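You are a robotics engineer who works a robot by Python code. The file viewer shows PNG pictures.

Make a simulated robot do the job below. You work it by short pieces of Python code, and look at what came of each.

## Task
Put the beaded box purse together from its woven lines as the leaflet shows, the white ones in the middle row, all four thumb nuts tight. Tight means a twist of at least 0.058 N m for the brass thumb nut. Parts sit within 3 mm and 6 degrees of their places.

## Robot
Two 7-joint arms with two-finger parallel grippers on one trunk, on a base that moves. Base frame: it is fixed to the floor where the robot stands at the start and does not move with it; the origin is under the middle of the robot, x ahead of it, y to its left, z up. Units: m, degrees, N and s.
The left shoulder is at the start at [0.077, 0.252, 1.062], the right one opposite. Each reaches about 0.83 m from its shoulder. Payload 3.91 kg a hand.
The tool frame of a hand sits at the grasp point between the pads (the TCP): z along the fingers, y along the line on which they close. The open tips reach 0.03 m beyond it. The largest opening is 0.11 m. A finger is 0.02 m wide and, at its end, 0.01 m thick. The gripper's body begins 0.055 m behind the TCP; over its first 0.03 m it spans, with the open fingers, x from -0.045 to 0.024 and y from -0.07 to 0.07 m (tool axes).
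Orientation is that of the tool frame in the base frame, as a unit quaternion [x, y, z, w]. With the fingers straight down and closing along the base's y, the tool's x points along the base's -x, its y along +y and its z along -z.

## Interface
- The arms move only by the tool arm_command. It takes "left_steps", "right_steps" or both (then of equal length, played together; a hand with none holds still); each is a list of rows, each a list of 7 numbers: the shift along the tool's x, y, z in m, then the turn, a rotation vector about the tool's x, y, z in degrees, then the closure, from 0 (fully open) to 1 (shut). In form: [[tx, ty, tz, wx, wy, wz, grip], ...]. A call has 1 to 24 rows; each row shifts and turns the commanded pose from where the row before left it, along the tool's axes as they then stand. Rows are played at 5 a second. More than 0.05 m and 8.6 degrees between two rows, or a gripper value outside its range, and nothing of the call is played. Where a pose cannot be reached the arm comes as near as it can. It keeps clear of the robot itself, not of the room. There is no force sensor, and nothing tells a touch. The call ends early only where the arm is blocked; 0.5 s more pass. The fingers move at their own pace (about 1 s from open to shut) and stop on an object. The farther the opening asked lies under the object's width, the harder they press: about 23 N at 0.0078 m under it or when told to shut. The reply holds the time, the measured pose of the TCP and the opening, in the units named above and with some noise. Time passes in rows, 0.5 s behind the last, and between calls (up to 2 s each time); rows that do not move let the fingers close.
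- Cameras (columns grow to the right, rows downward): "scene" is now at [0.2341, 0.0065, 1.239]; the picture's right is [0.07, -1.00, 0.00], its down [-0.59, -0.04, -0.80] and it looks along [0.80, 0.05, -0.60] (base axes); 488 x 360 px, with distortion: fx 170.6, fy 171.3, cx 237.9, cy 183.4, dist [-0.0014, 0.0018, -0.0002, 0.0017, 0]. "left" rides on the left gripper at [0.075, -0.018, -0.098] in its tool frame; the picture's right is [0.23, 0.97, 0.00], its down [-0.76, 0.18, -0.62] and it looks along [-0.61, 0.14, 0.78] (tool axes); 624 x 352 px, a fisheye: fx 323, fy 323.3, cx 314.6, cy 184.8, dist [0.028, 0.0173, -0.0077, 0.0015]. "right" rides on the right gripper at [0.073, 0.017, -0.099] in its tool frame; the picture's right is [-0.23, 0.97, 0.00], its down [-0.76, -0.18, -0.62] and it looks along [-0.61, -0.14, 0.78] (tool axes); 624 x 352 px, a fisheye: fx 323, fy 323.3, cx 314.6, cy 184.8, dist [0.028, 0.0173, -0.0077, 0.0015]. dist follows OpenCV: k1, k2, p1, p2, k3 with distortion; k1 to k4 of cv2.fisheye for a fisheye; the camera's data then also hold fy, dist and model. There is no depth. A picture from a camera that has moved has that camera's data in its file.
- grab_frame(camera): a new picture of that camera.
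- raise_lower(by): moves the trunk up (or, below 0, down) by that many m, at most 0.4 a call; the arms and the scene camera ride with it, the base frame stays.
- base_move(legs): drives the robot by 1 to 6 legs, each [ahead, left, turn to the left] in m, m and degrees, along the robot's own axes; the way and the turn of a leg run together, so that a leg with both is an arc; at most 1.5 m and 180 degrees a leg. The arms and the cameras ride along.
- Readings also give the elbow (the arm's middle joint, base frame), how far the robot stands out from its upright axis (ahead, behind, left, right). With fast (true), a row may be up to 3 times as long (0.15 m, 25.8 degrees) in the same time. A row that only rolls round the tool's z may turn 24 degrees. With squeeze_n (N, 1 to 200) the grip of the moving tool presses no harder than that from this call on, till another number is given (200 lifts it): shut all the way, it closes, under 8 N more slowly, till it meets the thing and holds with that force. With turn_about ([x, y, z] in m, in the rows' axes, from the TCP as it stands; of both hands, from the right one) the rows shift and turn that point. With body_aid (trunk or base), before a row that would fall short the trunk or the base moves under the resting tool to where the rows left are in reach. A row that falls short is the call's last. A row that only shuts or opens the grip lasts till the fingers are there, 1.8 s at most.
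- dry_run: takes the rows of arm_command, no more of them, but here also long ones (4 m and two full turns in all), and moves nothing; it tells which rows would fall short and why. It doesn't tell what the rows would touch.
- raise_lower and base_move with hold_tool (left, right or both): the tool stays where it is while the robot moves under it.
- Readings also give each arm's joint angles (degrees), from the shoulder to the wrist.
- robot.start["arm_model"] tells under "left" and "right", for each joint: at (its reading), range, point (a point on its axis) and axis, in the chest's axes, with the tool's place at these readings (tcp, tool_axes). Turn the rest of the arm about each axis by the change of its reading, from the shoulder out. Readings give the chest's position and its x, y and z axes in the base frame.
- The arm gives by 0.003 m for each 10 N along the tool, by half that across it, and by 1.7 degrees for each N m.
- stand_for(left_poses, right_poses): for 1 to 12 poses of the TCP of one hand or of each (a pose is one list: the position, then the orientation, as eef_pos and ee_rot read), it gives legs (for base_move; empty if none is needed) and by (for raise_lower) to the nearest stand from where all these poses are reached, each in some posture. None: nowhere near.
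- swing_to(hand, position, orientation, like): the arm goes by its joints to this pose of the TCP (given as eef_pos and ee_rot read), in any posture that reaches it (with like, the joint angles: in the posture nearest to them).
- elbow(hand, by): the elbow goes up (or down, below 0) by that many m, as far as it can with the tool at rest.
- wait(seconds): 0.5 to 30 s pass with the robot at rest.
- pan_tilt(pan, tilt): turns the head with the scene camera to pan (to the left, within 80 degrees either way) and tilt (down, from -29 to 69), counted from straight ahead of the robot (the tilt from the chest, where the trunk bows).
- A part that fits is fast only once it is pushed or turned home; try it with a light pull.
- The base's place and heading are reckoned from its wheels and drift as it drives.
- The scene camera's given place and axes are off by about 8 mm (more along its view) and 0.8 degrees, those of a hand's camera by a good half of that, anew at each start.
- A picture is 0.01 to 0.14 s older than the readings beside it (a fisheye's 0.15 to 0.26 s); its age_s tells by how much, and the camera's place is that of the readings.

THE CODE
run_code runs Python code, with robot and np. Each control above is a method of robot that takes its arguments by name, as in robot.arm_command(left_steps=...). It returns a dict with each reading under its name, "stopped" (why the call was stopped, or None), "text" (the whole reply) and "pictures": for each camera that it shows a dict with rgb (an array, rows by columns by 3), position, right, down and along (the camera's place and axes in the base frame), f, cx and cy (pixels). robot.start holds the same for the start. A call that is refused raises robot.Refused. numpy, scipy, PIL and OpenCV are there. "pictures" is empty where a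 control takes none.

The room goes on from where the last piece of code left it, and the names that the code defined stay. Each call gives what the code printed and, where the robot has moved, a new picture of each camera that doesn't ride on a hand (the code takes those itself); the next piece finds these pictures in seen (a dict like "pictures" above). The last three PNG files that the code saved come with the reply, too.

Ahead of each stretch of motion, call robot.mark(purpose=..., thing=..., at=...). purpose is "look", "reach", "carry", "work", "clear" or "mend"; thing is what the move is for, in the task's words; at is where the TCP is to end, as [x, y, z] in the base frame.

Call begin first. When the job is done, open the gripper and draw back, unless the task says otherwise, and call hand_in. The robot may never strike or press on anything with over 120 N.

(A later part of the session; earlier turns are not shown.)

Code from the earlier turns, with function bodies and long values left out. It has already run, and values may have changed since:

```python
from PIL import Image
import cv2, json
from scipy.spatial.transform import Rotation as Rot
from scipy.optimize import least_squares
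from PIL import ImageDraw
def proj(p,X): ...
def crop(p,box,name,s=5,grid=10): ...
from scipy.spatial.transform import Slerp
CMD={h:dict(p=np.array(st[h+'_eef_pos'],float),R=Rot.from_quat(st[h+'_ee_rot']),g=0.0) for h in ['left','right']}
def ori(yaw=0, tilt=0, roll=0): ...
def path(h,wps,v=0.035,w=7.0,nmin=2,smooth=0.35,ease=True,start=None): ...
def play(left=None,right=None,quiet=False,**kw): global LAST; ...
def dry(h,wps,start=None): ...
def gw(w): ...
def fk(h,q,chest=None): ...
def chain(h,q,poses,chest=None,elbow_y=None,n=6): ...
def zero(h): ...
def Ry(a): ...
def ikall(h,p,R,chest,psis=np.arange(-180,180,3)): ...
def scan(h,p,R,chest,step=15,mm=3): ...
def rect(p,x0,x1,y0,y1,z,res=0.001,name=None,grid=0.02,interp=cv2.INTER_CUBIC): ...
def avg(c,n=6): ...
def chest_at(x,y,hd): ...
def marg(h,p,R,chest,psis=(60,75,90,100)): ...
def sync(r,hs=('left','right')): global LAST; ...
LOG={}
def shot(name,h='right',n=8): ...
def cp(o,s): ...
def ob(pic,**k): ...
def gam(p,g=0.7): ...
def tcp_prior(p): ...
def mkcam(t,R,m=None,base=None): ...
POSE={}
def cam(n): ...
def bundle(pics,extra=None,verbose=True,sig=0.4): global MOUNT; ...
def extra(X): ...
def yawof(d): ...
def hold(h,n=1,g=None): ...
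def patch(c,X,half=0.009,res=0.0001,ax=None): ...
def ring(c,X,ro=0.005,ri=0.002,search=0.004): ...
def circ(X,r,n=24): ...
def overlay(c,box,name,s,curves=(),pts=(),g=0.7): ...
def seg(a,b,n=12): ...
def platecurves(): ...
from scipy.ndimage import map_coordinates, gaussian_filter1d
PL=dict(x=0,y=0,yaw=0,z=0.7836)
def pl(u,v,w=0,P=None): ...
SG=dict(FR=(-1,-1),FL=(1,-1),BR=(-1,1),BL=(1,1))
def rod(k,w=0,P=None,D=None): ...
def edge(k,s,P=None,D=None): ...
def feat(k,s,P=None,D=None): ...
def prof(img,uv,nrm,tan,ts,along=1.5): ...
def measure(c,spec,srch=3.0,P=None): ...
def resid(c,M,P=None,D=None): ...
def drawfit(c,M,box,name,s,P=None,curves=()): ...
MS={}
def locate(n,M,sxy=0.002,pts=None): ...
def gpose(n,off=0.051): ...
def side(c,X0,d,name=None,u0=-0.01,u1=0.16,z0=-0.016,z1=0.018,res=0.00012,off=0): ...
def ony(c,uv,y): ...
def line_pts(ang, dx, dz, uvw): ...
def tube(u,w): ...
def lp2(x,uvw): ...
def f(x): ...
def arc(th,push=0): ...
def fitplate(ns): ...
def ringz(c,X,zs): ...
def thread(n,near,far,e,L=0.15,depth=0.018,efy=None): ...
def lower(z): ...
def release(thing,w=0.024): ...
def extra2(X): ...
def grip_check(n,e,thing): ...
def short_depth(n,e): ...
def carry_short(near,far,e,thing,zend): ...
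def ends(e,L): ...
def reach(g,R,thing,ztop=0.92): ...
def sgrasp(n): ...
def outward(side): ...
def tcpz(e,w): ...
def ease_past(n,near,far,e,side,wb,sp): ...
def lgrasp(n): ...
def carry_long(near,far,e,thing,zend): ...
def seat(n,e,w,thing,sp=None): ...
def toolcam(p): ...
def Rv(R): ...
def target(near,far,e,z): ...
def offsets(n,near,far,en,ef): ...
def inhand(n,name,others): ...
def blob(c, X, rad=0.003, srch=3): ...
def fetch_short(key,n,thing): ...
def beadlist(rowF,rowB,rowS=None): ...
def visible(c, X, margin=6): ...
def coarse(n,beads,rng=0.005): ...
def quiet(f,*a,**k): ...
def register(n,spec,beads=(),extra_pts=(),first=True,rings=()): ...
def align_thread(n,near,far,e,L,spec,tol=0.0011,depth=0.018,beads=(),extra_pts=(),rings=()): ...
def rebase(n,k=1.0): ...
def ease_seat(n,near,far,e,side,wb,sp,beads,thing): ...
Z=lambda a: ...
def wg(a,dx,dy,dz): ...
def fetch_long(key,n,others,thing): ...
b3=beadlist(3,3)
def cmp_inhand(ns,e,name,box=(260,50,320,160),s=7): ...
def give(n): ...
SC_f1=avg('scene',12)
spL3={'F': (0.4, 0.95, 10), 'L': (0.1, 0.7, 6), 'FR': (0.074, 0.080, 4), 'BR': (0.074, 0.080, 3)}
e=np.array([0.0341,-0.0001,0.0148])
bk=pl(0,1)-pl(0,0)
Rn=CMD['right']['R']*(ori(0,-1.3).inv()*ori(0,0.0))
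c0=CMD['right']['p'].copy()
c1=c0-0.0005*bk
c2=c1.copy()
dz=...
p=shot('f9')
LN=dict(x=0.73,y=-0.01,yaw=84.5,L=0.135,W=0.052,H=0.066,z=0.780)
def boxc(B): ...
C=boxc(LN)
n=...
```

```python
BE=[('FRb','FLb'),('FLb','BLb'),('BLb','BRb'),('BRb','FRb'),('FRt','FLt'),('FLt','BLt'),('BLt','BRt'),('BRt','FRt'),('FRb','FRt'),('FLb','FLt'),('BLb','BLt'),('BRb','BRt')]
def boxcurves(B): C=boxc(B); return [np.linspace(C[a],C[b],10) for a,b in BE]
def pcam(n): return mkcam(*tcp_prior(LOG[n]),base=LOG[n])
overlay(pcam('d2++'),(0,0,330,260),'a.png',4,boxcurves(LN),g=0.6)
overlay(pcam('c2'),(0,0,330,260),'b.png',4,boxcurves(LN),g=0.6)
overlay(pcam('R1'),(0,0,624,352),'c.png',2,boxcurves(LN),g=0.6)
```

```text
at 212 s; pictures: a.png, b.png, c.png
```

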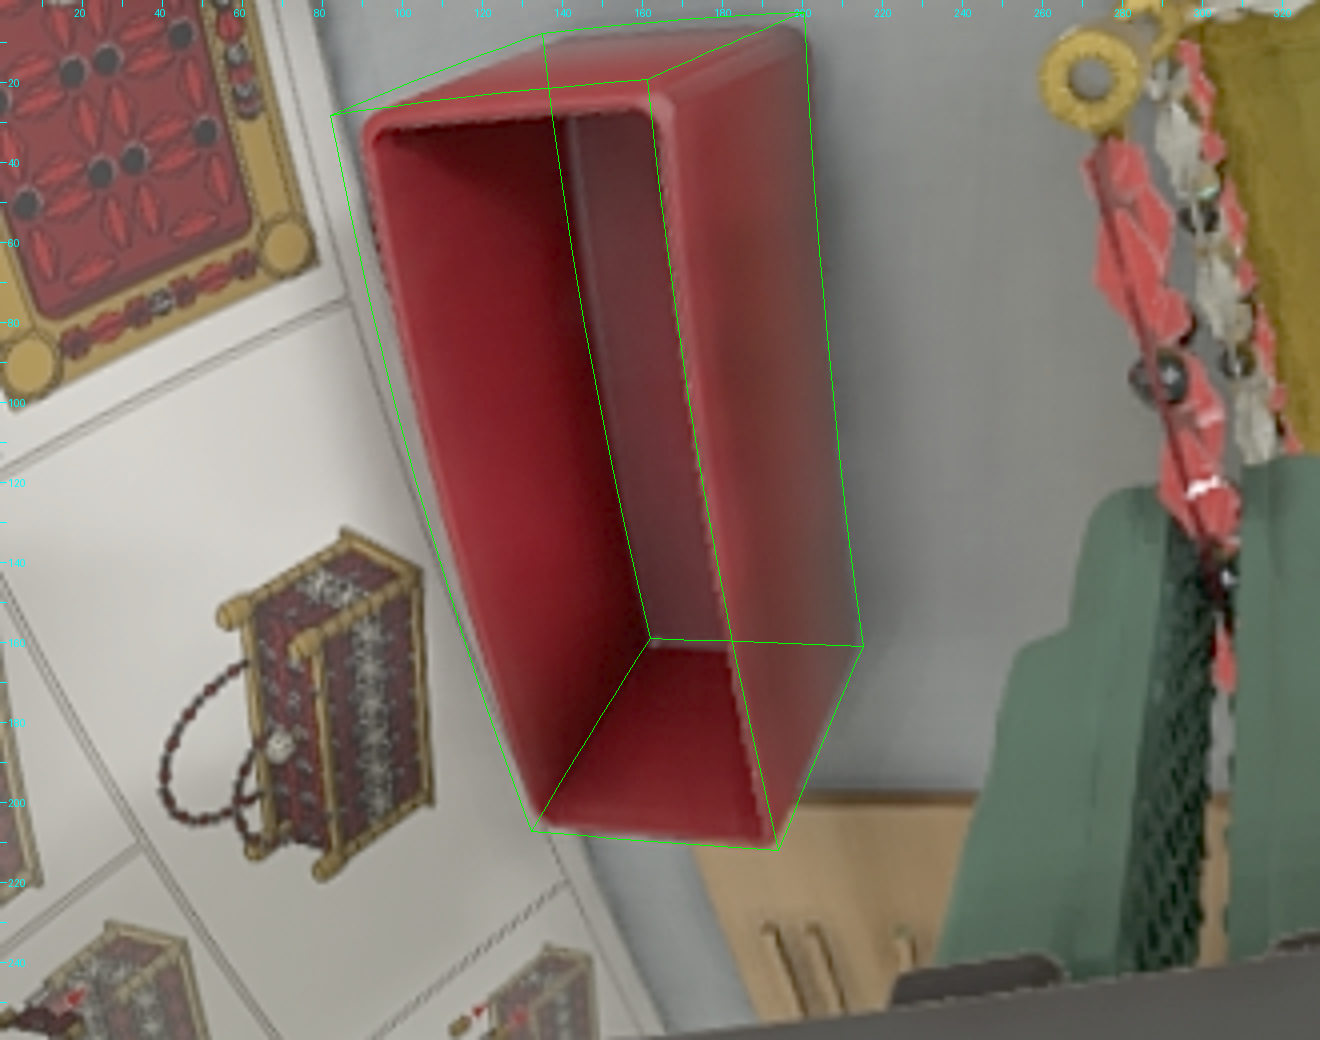

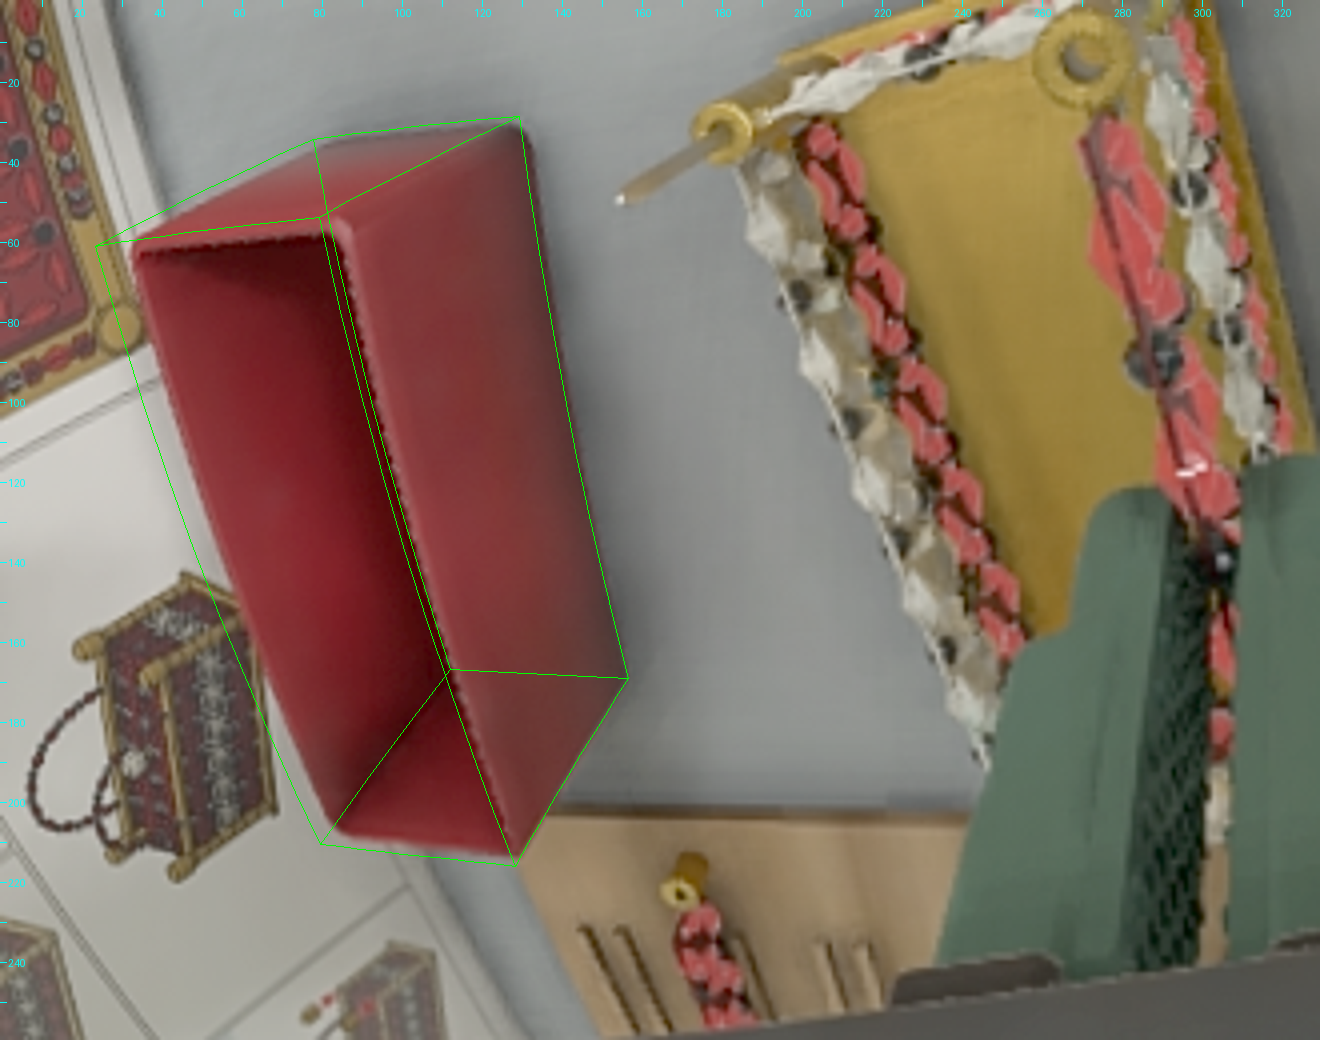

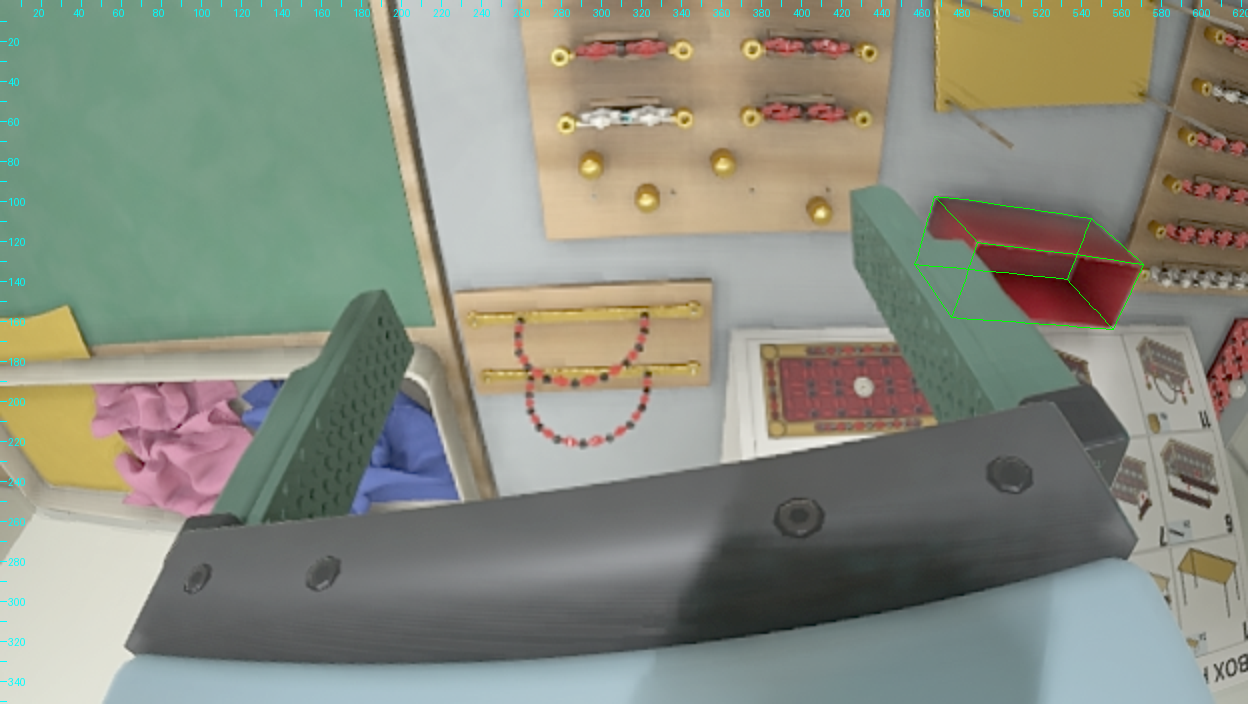

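```python
def edge_meas(c,A,B,ss,srch,fun,sign=0):
    M=[]
    for s in ss:
        X=A+(B-A)*s
        uv=proj(c,X)[0]
        if not(3<uv[0]<c['rgb'].shape[1]-4 and 3<uv[1]<c['rgb'].shape[0]-4): continue
        tan=proj(c,X+(B-A)*0.01)[0]-uv; tan/=np.linalg.norm(tan); nr=np.array([-tan[1],tan[0]])
        ts=np.arange(-srch-4,srch+4.01,0.1); pr=prof(c['rgb'],uv,nr,tan,ts); g=gaussian_filter1d(fun(pr),6,order=1)
        g=np.abs(g) if sign==0 else g*sign
        g=np.where(abs(ts)<=srch,g,0); i=g.argmax()
        if abs(ts[i])<srch-0.15: M.append((s,uv+ts[i]*nr,nr,g[i]))
    return M
def edge_res(c,A,B,M):
    if not M: return np.zeros(0)
    s=np.array([m[0] for m in M]); uv=proj(c,A+(B-A)*s[:,None]); return ((uv-np.array([m[1] for m in M]))*np.array([m[2] for m in M])).sum(1)
redf=lambda pr:(pr[:,0]-pr[:,1])/(pr[:,0]+pr[:,1]+1)
views=['d2++','d2+','d2++t','c2','c2+','c2+t','N','Nt','Y+','E','I','A']
sil=[('BRt','BLt'),('FLt','BLt'),('FRb','FLb'),('FRb','BRb')]
LN.update(x=0.7285,H=0.064,W=0.05,L=0.134,y=-0.009)
keys=['x','y','yaw','L','W','H']
for it,sr in enumerate((7,4,2.5)):
    C=boxc(LN); MM=[]
    for n in views:
        c=pcam(n)
        for a,b in sil:
            M=edge_meas(c,C[a],C[b],np.linspace(.15,.85,8),sr,redf); M=[m for m in M if visible(c,C[a]+(C[b]-C[a])*m[0])]
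            MM.append((n,c,a,b,M))
    # inner rim edges (dark inside)
    def f(x):
        C=boxc(dict(LN,**dict(zip(keys,x)))); return np.concatenate([edge_res(c,C[a],C[b],M) for n,c,a,b,M in MM])
    s=least_squares(f,[LN[k] for k in keys],x_scale=[1e-3,1e-3,.3,1e-3,1e-3,1e-3],loss='soft_l1'); LN.update(dict(zip(keys,s.x)))
    print(np.round(s.x,4),np.sqrt((s.fun**2).mean()),np.sqrt(np.diag(np.linalg.inv(s.jac.T@s.jac))))
overlay(pcam('d2++'),(60,0,240,230),'a.png',5,boxcurves(LN),g=0.6)
overlay(pcam('c2'),(0,10,180,240),'b.png',5,boxcurves(LN),g=0.6)
overlay(pcam('e3'),(330,150,500,260),'c.png',5,boxcurves(LN),g=0.6)
```

```text
[ 0.7306 -0.0079 83.6154  0.1366  0.0527  0.0601] 1.0401072105594618 [0.0003 0.0003 0.1492 0.0007 0.0006 0.0007]
[ 0.7305 -0.0081 83.6129  0.1364  0.0524  0.0602] 0.8231591213104955 [0.0003 0.0003 0.1485 0.0007 0.0006 0.0007]
[ 0.7305 -0.0081 83.6046  0.1364  0.0524  0.0602] 0.7843876270254586 [0.0003 0.0003 0.1483 0.0007 0.0006 0.0007]
at 212 s; pictures: a.png, b.png, c.png
```

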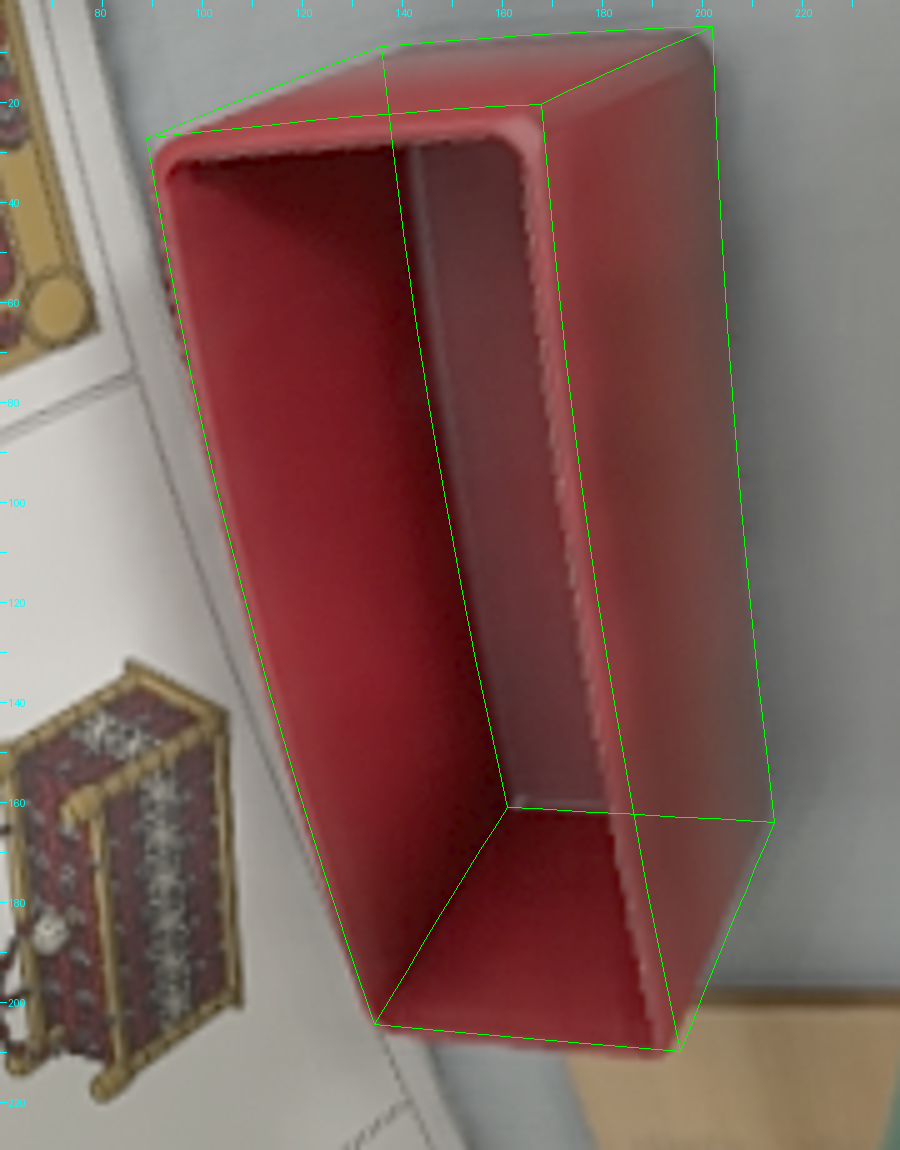

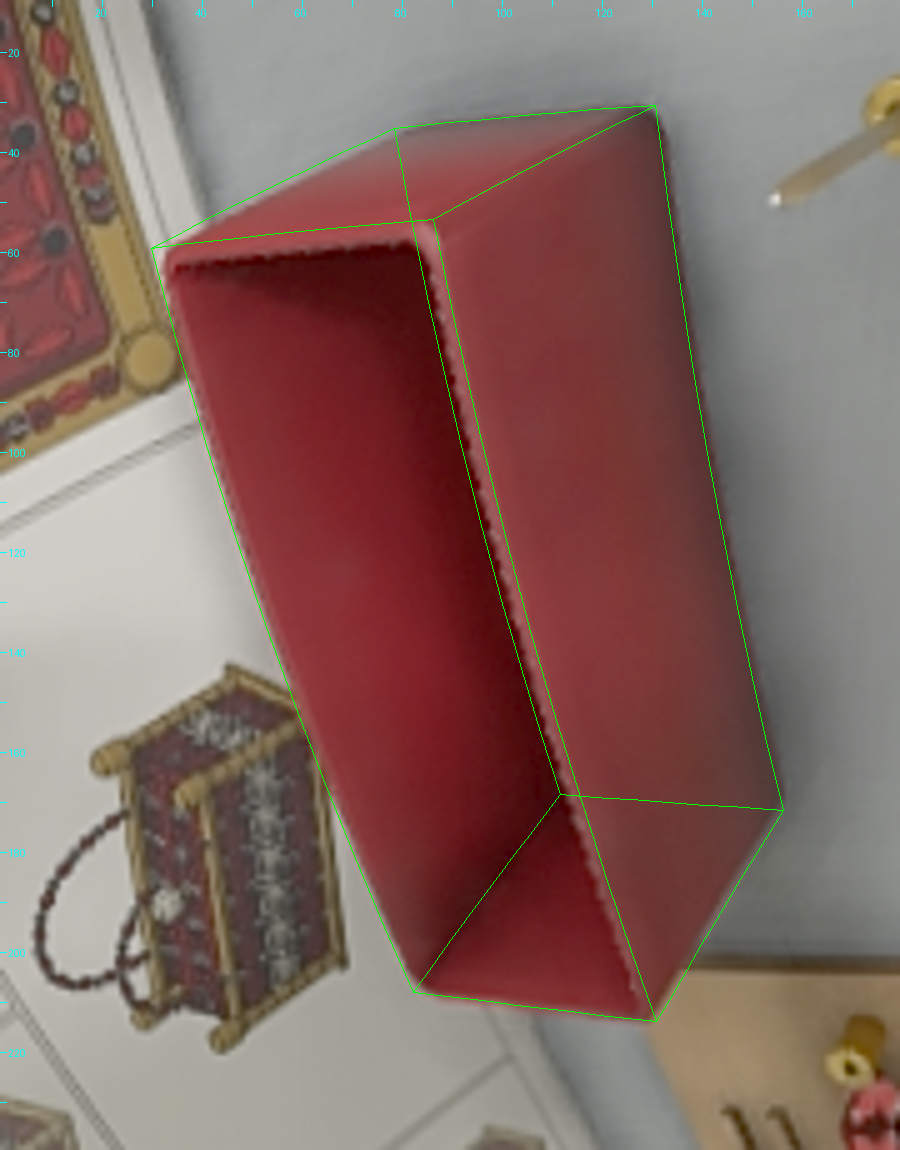

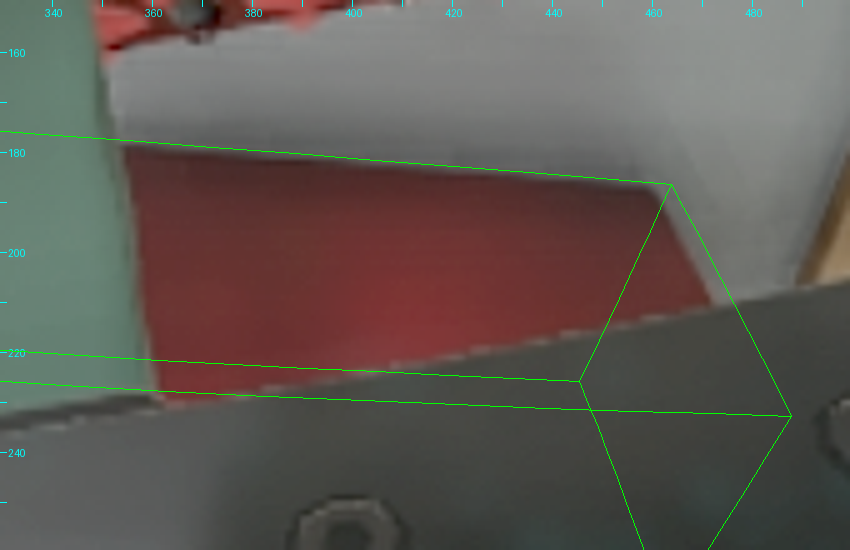

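```python
p=LOG['f9']; tc=toolcam(p); print(p['w'])
def rect_x(c,x,y0,y1,z0,z1,res=0.0001,name='a.png'):
    ys=np.arange(y0,y1,res); zs=np.arange(z0,z1,res); Z,Y=np.meshgrid(zs,ys,indexing='ij')
    uv=proj(c,np.c_[np.full(Y.size,x),Y.ravel(),Z.ravel()]).astype(np.float32).reshape(*Y.shape,2)
    im=Image.fromarray(cv2.remap(gam(c,0.6)['rgb'],uv[...,0],uv[...,1],cv2.INTER_CUBIC)); d=ImageDraw.Draw(im)
    for y in np.arange(np.ceil(y0/.005)*.005,y1,.005): d.line([(y-y0)/res,0,(y-y0)/res,im.height],fill=(0,120,120)); d.text(((y-y0)/res+2,2),'%d'%round(y*1e3),fill='cyan')
    for z in np.arange(np.ceil(z0/.01)*.01,z1,.01): d.line([0,(z-z0)/res,12,(z-z0)/res],fill='cyan'); d.text((14,(z-z0)/res-5),'%d'%round(z*1e3),fill='cyan')
    im.save(name)
rect_x(tc,0.010,-0.045,0.045,-0.06,0.04)
crop(gam(LOG['R1'],0.6),(410,80,580,240),'b.png',6)
```

```text
0.0243
at 212 s; pictures: a.png, b.png
```

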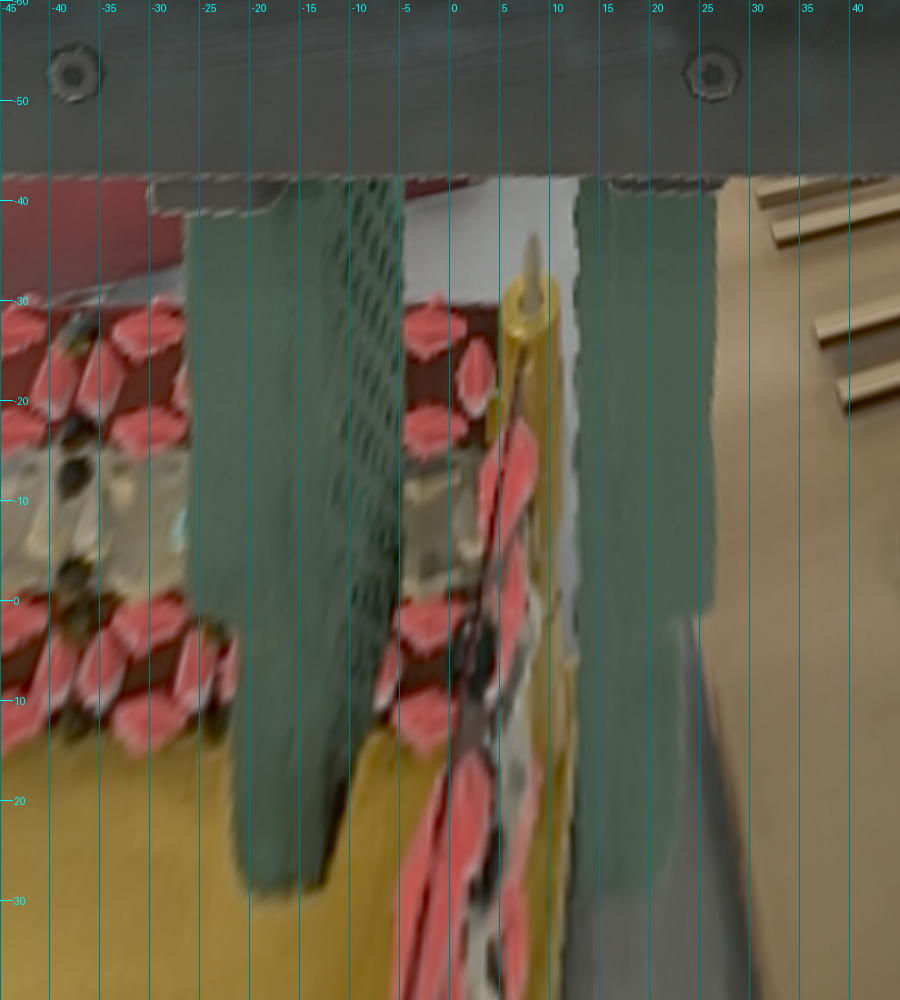

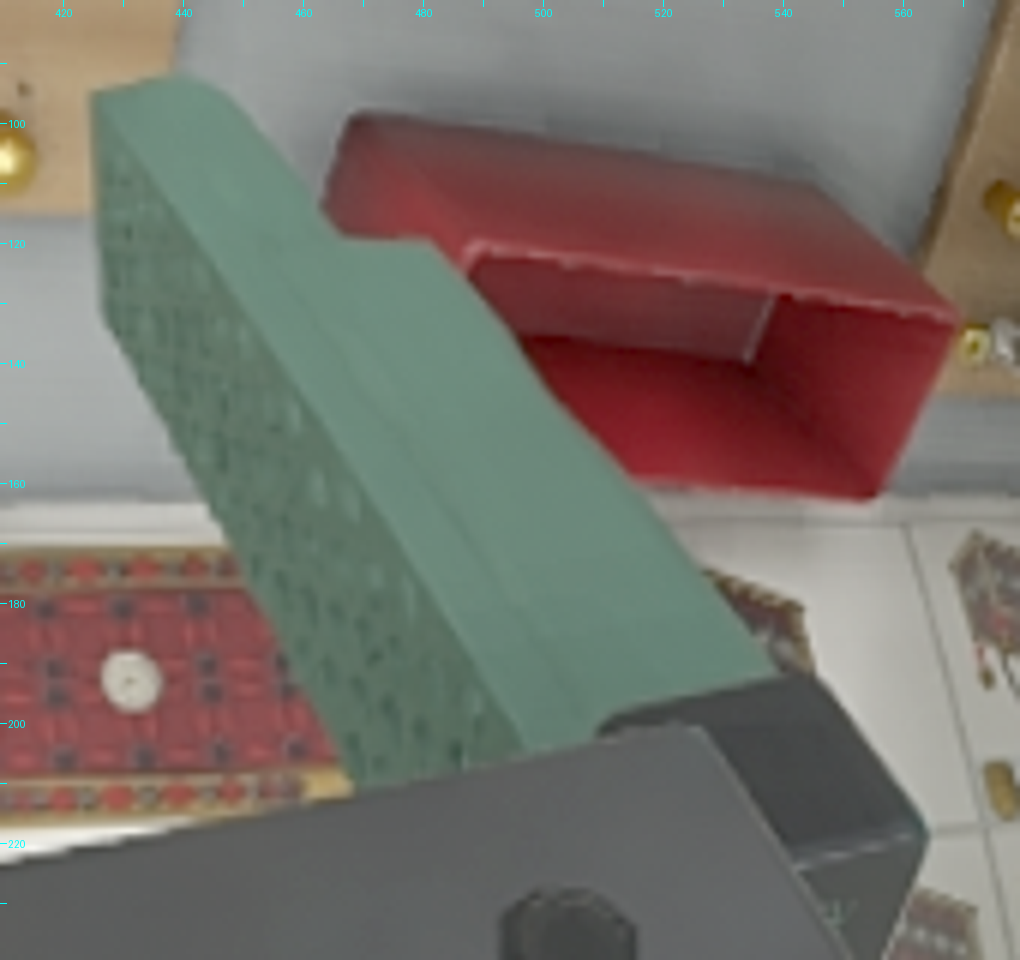

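```python
LN.update(H=0.061,L=0.1355)
gL=np.array([LN['x'],LN['y'],0.780+0.061-0.045+0.030]); RL=ori(LN['yaw'])
c0=CMD['right']['p']
r=dry('right',[([c0[0],c0[1],0.92],None,None),([gL[0],gL[1],0.90],RL,None),(gL,None,None),(gL+[0,0,0.10],None,None),([PL['x'],PL['y'],0.926],ori(PL['yaw']),None),([PL['x'],PL['y'],0.83],None,None)])
print(gL)
```

```text
every row is in reach
[ 0.7305 -0.0081  0.826 ]
at 212 s; pictures: scene
```

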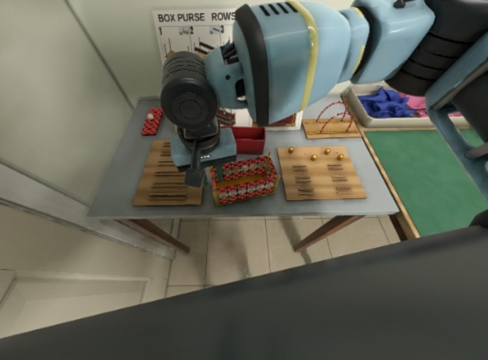

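```python
c0=CMD['right']['p'].copy(); mid=Slerp([0,1],Rot.concatenate([CMD['right']['R'],RL]))
robot.mark(purpose='reach',thing='lining',at=gL.tolist())
a=np.array([c0[0],c0[1],0.905]); b=np.array([gL[0],gL[1],0.89]); u=(b-a)*[1,1,0]; u/=np.linalg.norm(u)
w1=a+u*0.025; w1[2]=0.922; w2=b-u*0.03; w2[2]=0.915
S=path('right',[(a,None,None),(w1,mid(0.2),None),(w2,mid(0.9),gw(0.008)),(b,RL,None),(gL+[0,0,0.03],None,None),(gL,None,None)],v=0.03,w=8.0,smooth=0.25)
r=play(right=S); p=shot('g0'); give('g0')
overlay(pcam('g0'),(0,0,624,352),'a.png',2,boxcurves(LN),g=0.6)
```

```text
right pos [ 0.7296 -0.0082  0.8261] err mm [-0.9 -0.1  0.1] deg [-0.07  0.25 -0.09] w 0.0085 q [122.7, 21.0, -98.1, 80.7, 91.7, -82.2, -14.2]
t 215.8 stopped None chest [0.2031, -0.0018, 1.0701]
g0 d(tool) [0.3 1.8 0. ] rot(tool) [-0.2   0.05  0.14]
at 216 s; pictures: scene, a.png
```

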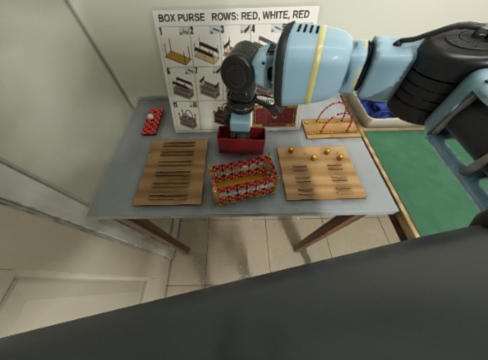

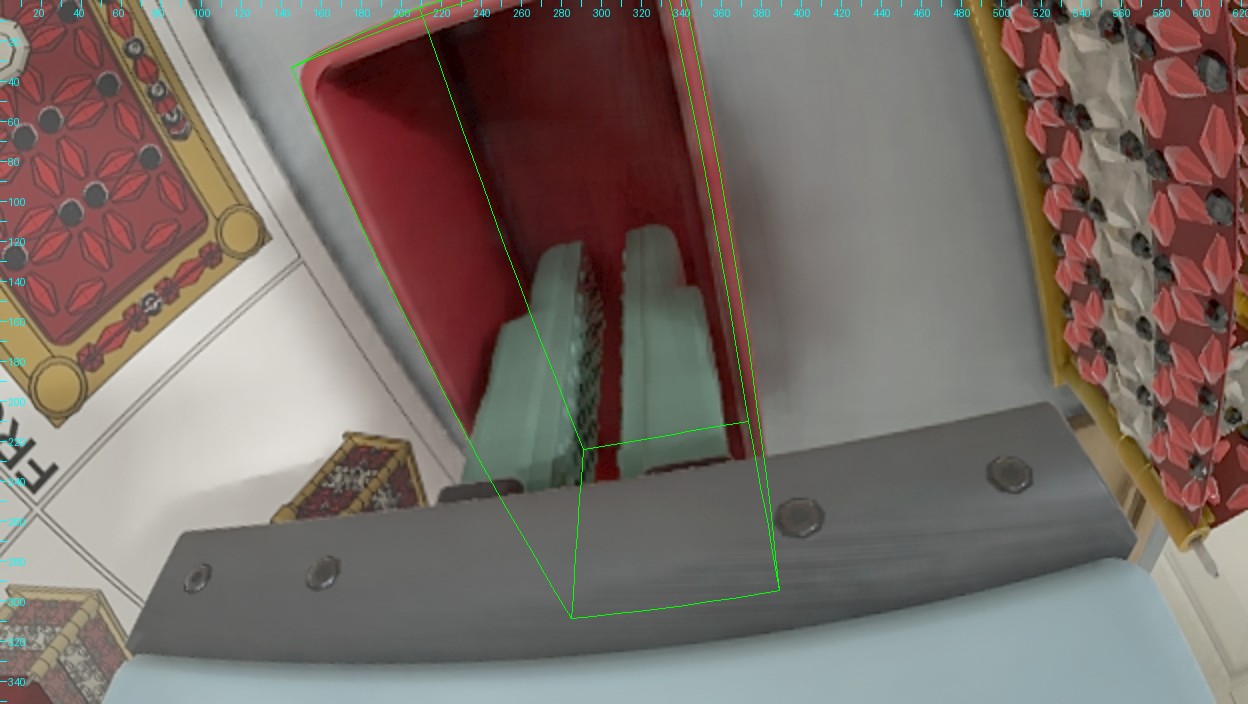

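```python
r=play(right=hold('right',1,gw(0.026))); p=shot('g1')
w=r['right_width']
if w<0.0235:
    robot.mark(purpose='carry',thing='lining',at=[PL['x'],PL['y'],0.830])
    r=play(right=hold('right',1)+path('right',[(CMD['right']['p']+[0,0,0.018],None,None)],v=0.009)); p=shot('g2')
    crop(gam(LOG['g2'],0.6),(100,0,500,260),'b.png',3)
crop(gam(LOG['g1'],0.6),(100,0,500,260),'a.png',3)
```

```text
right pos [ 0.7296 -0.0082  0.8261] err mm [-0.9 -0.1  0.1] deg [ 0.09  0.24 -0.09] w 0.0188 q [122.6, 21.0, -98.0, 80.6, 91.7, -82.2, -14.3]
t 220.9 stopped None chest [0.2029, -0.0018, 1.0705]
right pos [ 0.7298 -0.0076  0.8443] err mm [-0.7  0.5  0.3] deg [ 0.09  0.08 -0.09] w 0.0188 q [123.9, 21.1, -96.9, 80.9, 92.6, -83.9, -14.1]
t 224.3 stopped None chest [0.203, -0.0018, 1.0705]
at 226 s; pictures: scene, b.png, a.png
```

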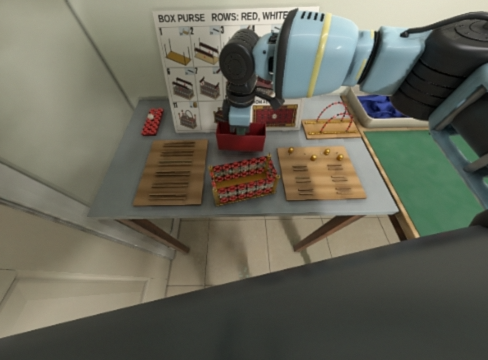

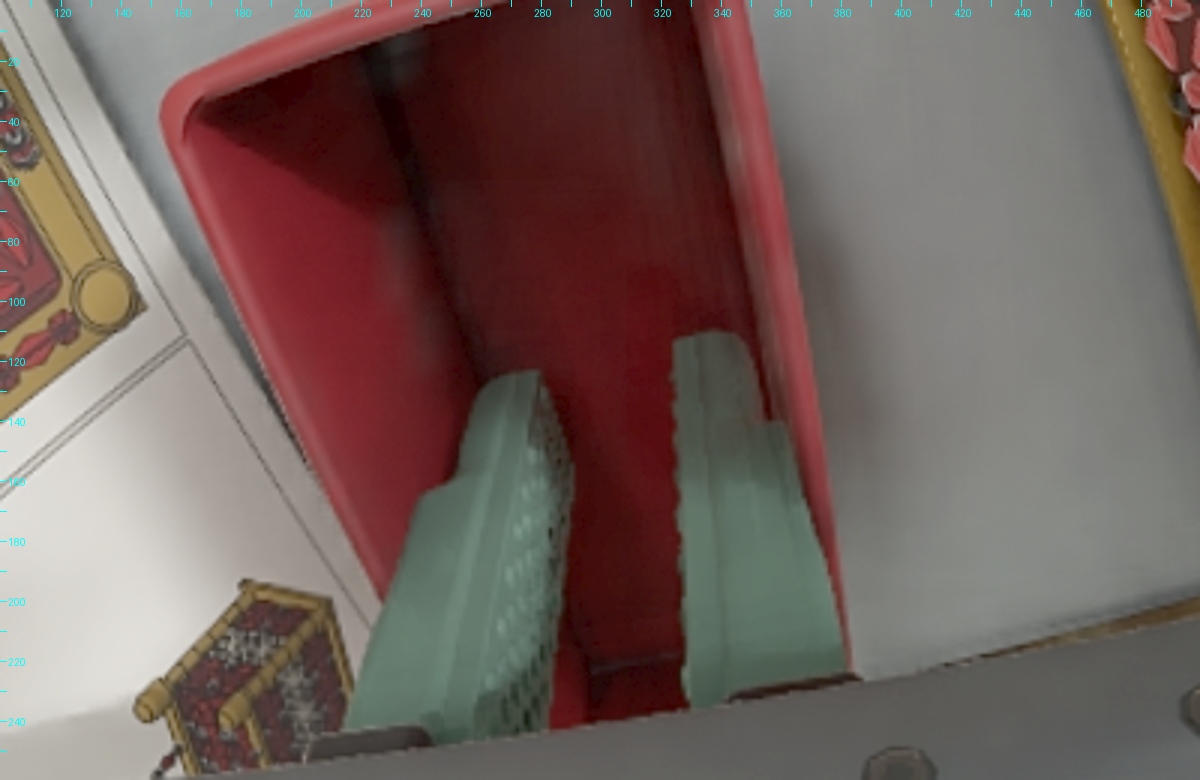

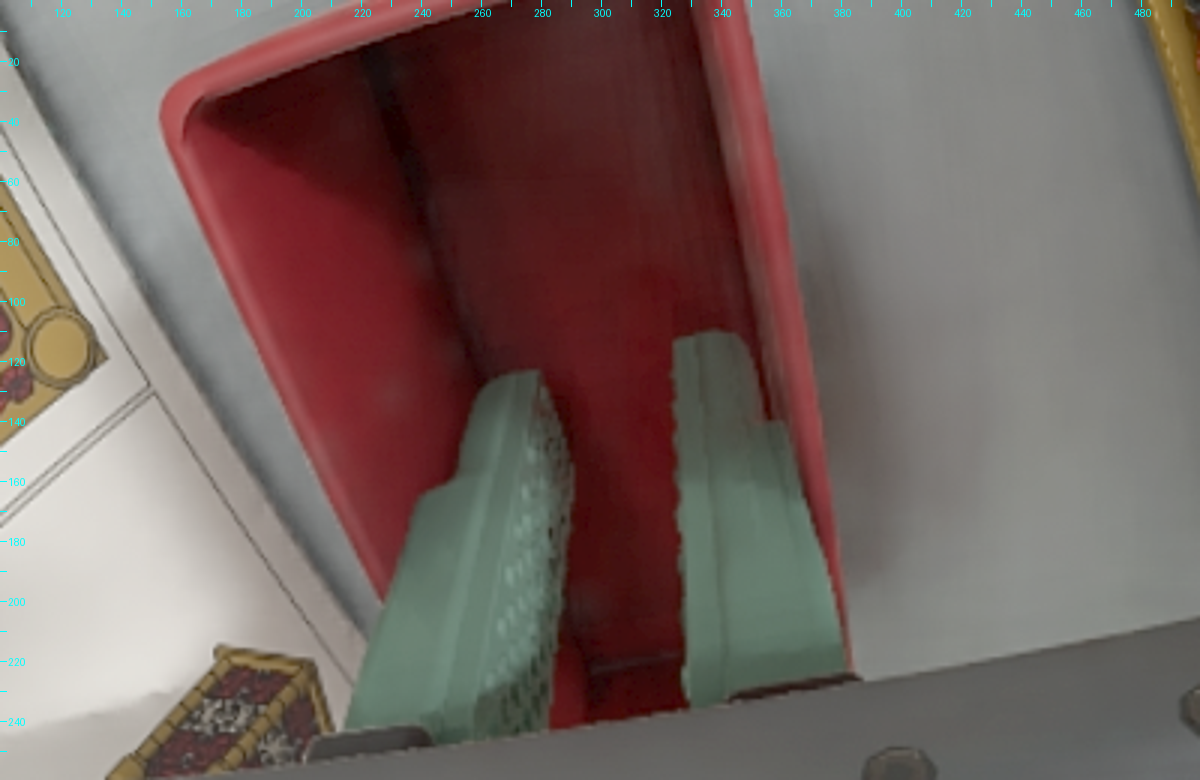

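```python
def lin_inhand(n):
    tc=toolcam(LOG[n]); x=np.array([0,0,0.,0.026])
    def ed(x):
        R=Rot.from_euler('z',x[2]).apply; o=np.array([x[0],x[1],-0.015]); a=0.0678; b=x[3]
        return [(o+R([a,-b,0]),o+R([0.02,-b,0])),(o+R([a-0.012,b,0]),o+R([0.02,b,0])),(o+R([a,-b+0.004,0]),o+R([a,-0.004,0]))]
    for sr in (7,3):
        MM=[edge_meas(tc,A,B,np.linspace(0.15,0.95,9),sr,redf) for A,B in ed(x)]
        s=least_squares(lambda x:np.concatenate([edge_res(tc,A,B,M) for (A,B),M in zip(ed(x),MM)]),x,x_scale=1e-3,loss='soft_l1'); x=s.x
    print(n,'lining in hand',np.round(x[:2]*1e3,2),'yaw',round(np.degrees(x[2]),2),'W',round(x[3]*2e3,1),'rms',round(np.sqrt((s.fun**2).mean()),2),[len(m) for m in MM]); return x
xl=lin_inhand('g2')
c0=CMD['right']['p'].copy(); Rp=ori(PL['yaw']); mid=Slerp([0,1],Rot.concatenate([RL,Rp]))
zt=PL['z']+0.084+0.046+0.008
t=pl(0,0)-Rp.apply([xl[0],xl[1],0]); t[2]=zt; print(t)
up=np.array([c0[0],c0[1],zt-0.012]); w1=up+(t-up)*0.15; w1[2]=zt+0.008; w2=up+(t-up)*0.9; w2[2]=zt+0.008
r=play(right=path('right',[(up,None,None),(w1,mid(0.15),None),(w2,mid(0.95),None),(t,Rp,None)],v=0.026,w=5,smooth=0.25))
p=shot('g3'); xl=lin_inhand('g3')
drawfit(pcam('g3'),[],(0,0,624,352),'a.png',2)
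```

```text
g2 lining in hand [0.6 0.3] yaw -0.44 W 52.8 rms 0.36 [9, 9, 8]
[ 0.5885 -0.0056  0.9216]
right pos [ 0.5877 -0.0054  0.9233] err mm [-0.8  0.2  1.7] deg [0.07 0.09 0.13] w 0.0188 q [131.1, 26.4, -91.5, 111.9, 98.4, -89.2, -6.5]
t 230.9 stopped None chest [0.2015, -0.0023, 1.0754]
g3 lining in hand [0.57 0.79] yaw -0.42 W 53.7 rms 0.93 [9, 7, 8]
at 233 s; pictures: scene, a.png
```

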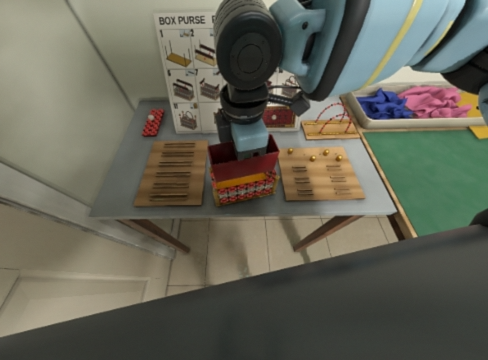

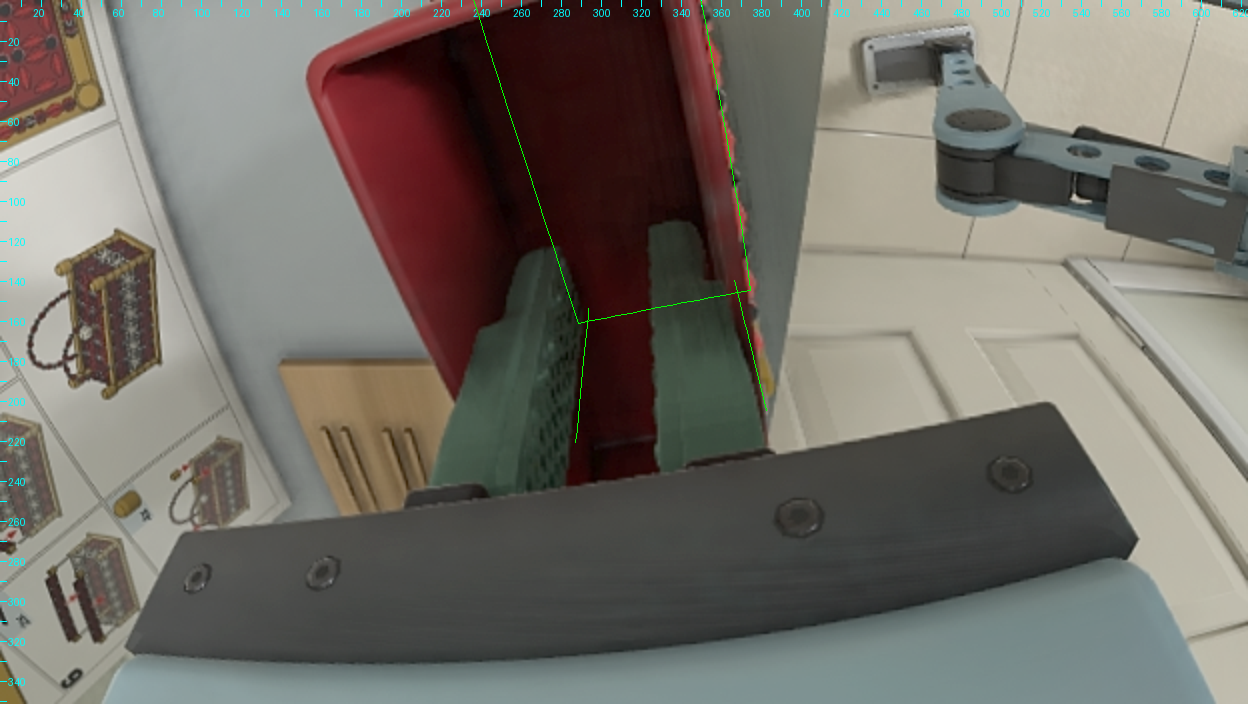

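```python
for n in ['g0','g1','g2']:
    for s_ in (5,2.5):
        MS[n]=measure(pcam(n),{'B':(0.3,0.9,12),'BL':(0.074,0.080,4)},s_)
    print(n,np.round(resid(pcam(n),MS[n]),1))
drawfit(pcam('g2'),MS['g2'],(440,0,624,300),'a.png',4)
sc=avg('scene',12); SC_g3=sc
crop(gam(sc,0.6),(195,130,295,215),'b.png',11)
crop(gam(LOG['g3'],0.6),(330,0,410,230),'c.png',5)
```

```text
g0 [ 0.7  0.6  0.8  0.7  0.8  0.9  0.8  0.9  0.8  0.8  0.7  0.7 -1.3 -1.2 -1.2 -1.2]
g1 [ 1.8  1.8  1.8  1.8  1.8  1.9  1.8  1.7  1.6  1.7  1.5  1.6 -0.3 -0.2 -0.2 -0.2]
g2 [ 1.7  1.7  1.9  1.7  1.7  1.7  1.7  1.7  1.7  1.8  1.6  1.6 -0.1 -0.  -0.  -0. ]
scene pos sd mm [0. 0. 0.] img sd 0.7297368485117416
at 238 s; pictures: a.png, b.png, c.png
```

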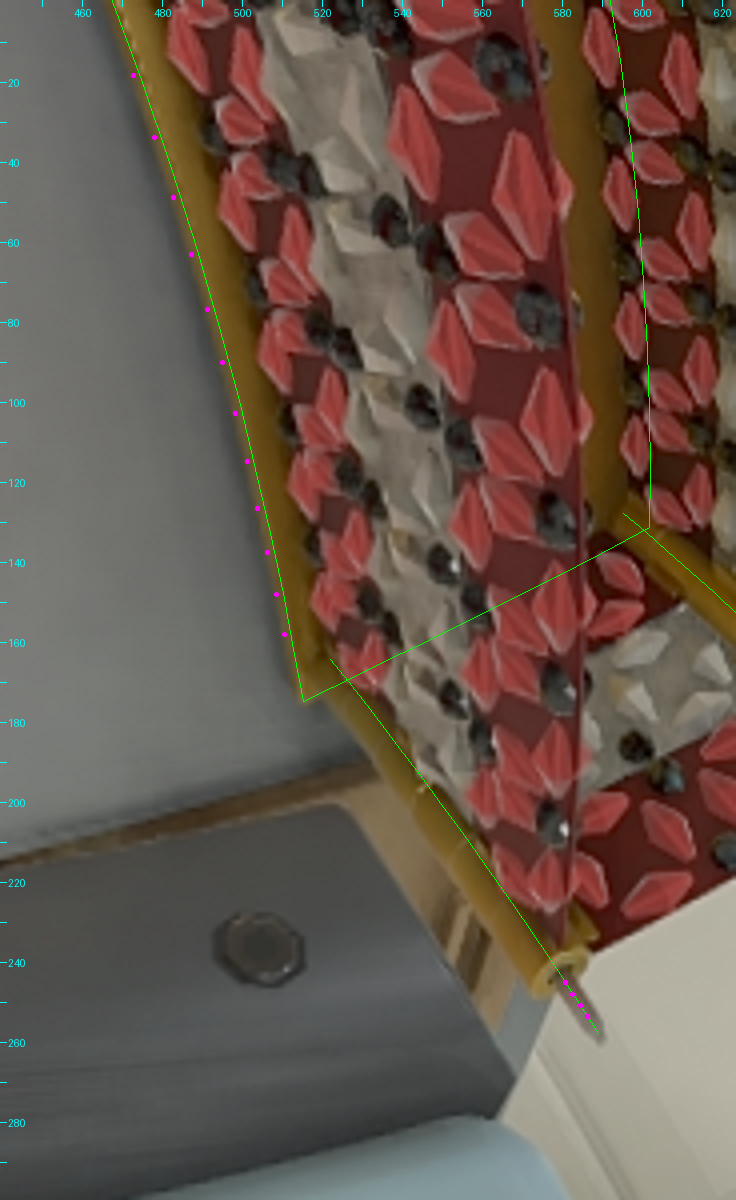

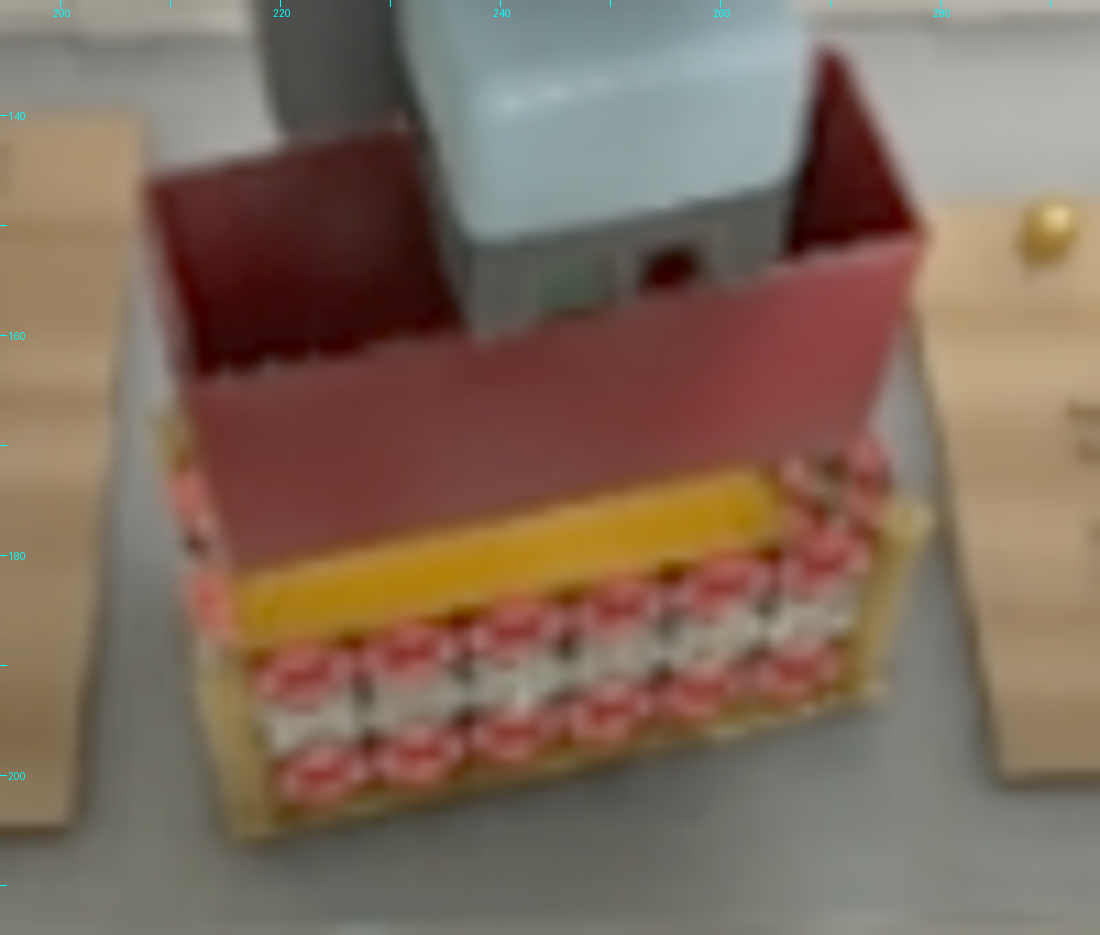

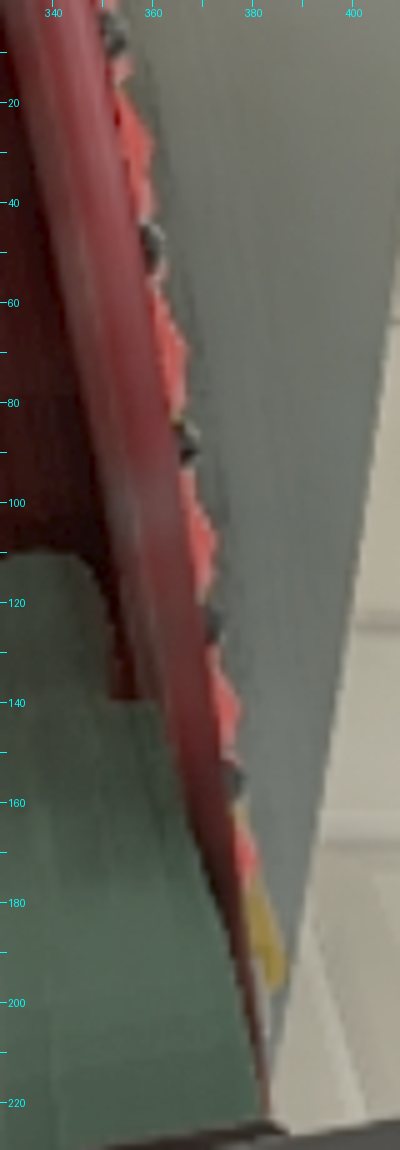

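```python
print(np.round(proj(pcam('g3'),[pl(*b) for b in b3[:5]]),1))
Rp=ori(PL['yaw']-0.45); t=pl(0,0)-Rp.apply([0.0006,0.0003,0])+[0.0004,0,0]; t[2]=PL['z']+0.046+0.076; t2=t.copy(); t2[2]=PL['z']+0.046+0.064
r=play(right=path('right',[(t,Rp,None),(t2,None,None)],v=0.008,smooth=0.1)); p=shot('g4',n=3); dz=give('g4')
if dz<0.0028:
    t3=t.copy(); t3[2]=PL['z']+0.046+0.006; t4=t.copy(); t4[2]=PL['z']+0.046-0.0003
    r=play(right=path('right',[(t3,None,None),(t4,None,None)],v=0.012,smooth=0.1)); p=shot('g5'); dz=give('g5'); lin_inhand('g5')
crop(gam(p,0.6),(100,0,500,260),'a.png',3)
```

```text
[[348.6   6.6]
 [356.8  49.2]
 [363.8  88.5]
 [369.6 124.2]
 [374.4 156. ]]
right pos [ 0.5881 -0.006   0.8936] err mm [-0.8 -0.4  0. ] deg [-0.   -0.    0.01] w 0.0188 q [128.3, 26.4, -93.3, 112.3, 94.9, -87.3, -5.6]
t 241.4 stopped None chest [0.2015, -0.0022, 1.0754]
g4 d(tool) [ 0.3  0.5 -0.2] rot(tool) [-0.   -0.03 -0.  ]
right pos [ 0.5865 -0.0042  0.8314] err mm [-2.4  1.4  2.1] deg [-0.   -0.    0.01] w 0.0188 q [123.9, 25.8, -98.5, 112.0, 88.4, -82.2, -5.0]
t 244.2 stopped None chest [0.2013, -0.0014, 1.0709]
g5 d(tool) [-1.7  2.3 -2.3] rot(tool) [-0.08 -0.02 -0.08]
g5 lining in hand [ 0.43 -0.21] yaw -0.25 W 52.8 rms 0.84 [9, 9, 8]
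at 246 s; pictures: scene, a.png
```

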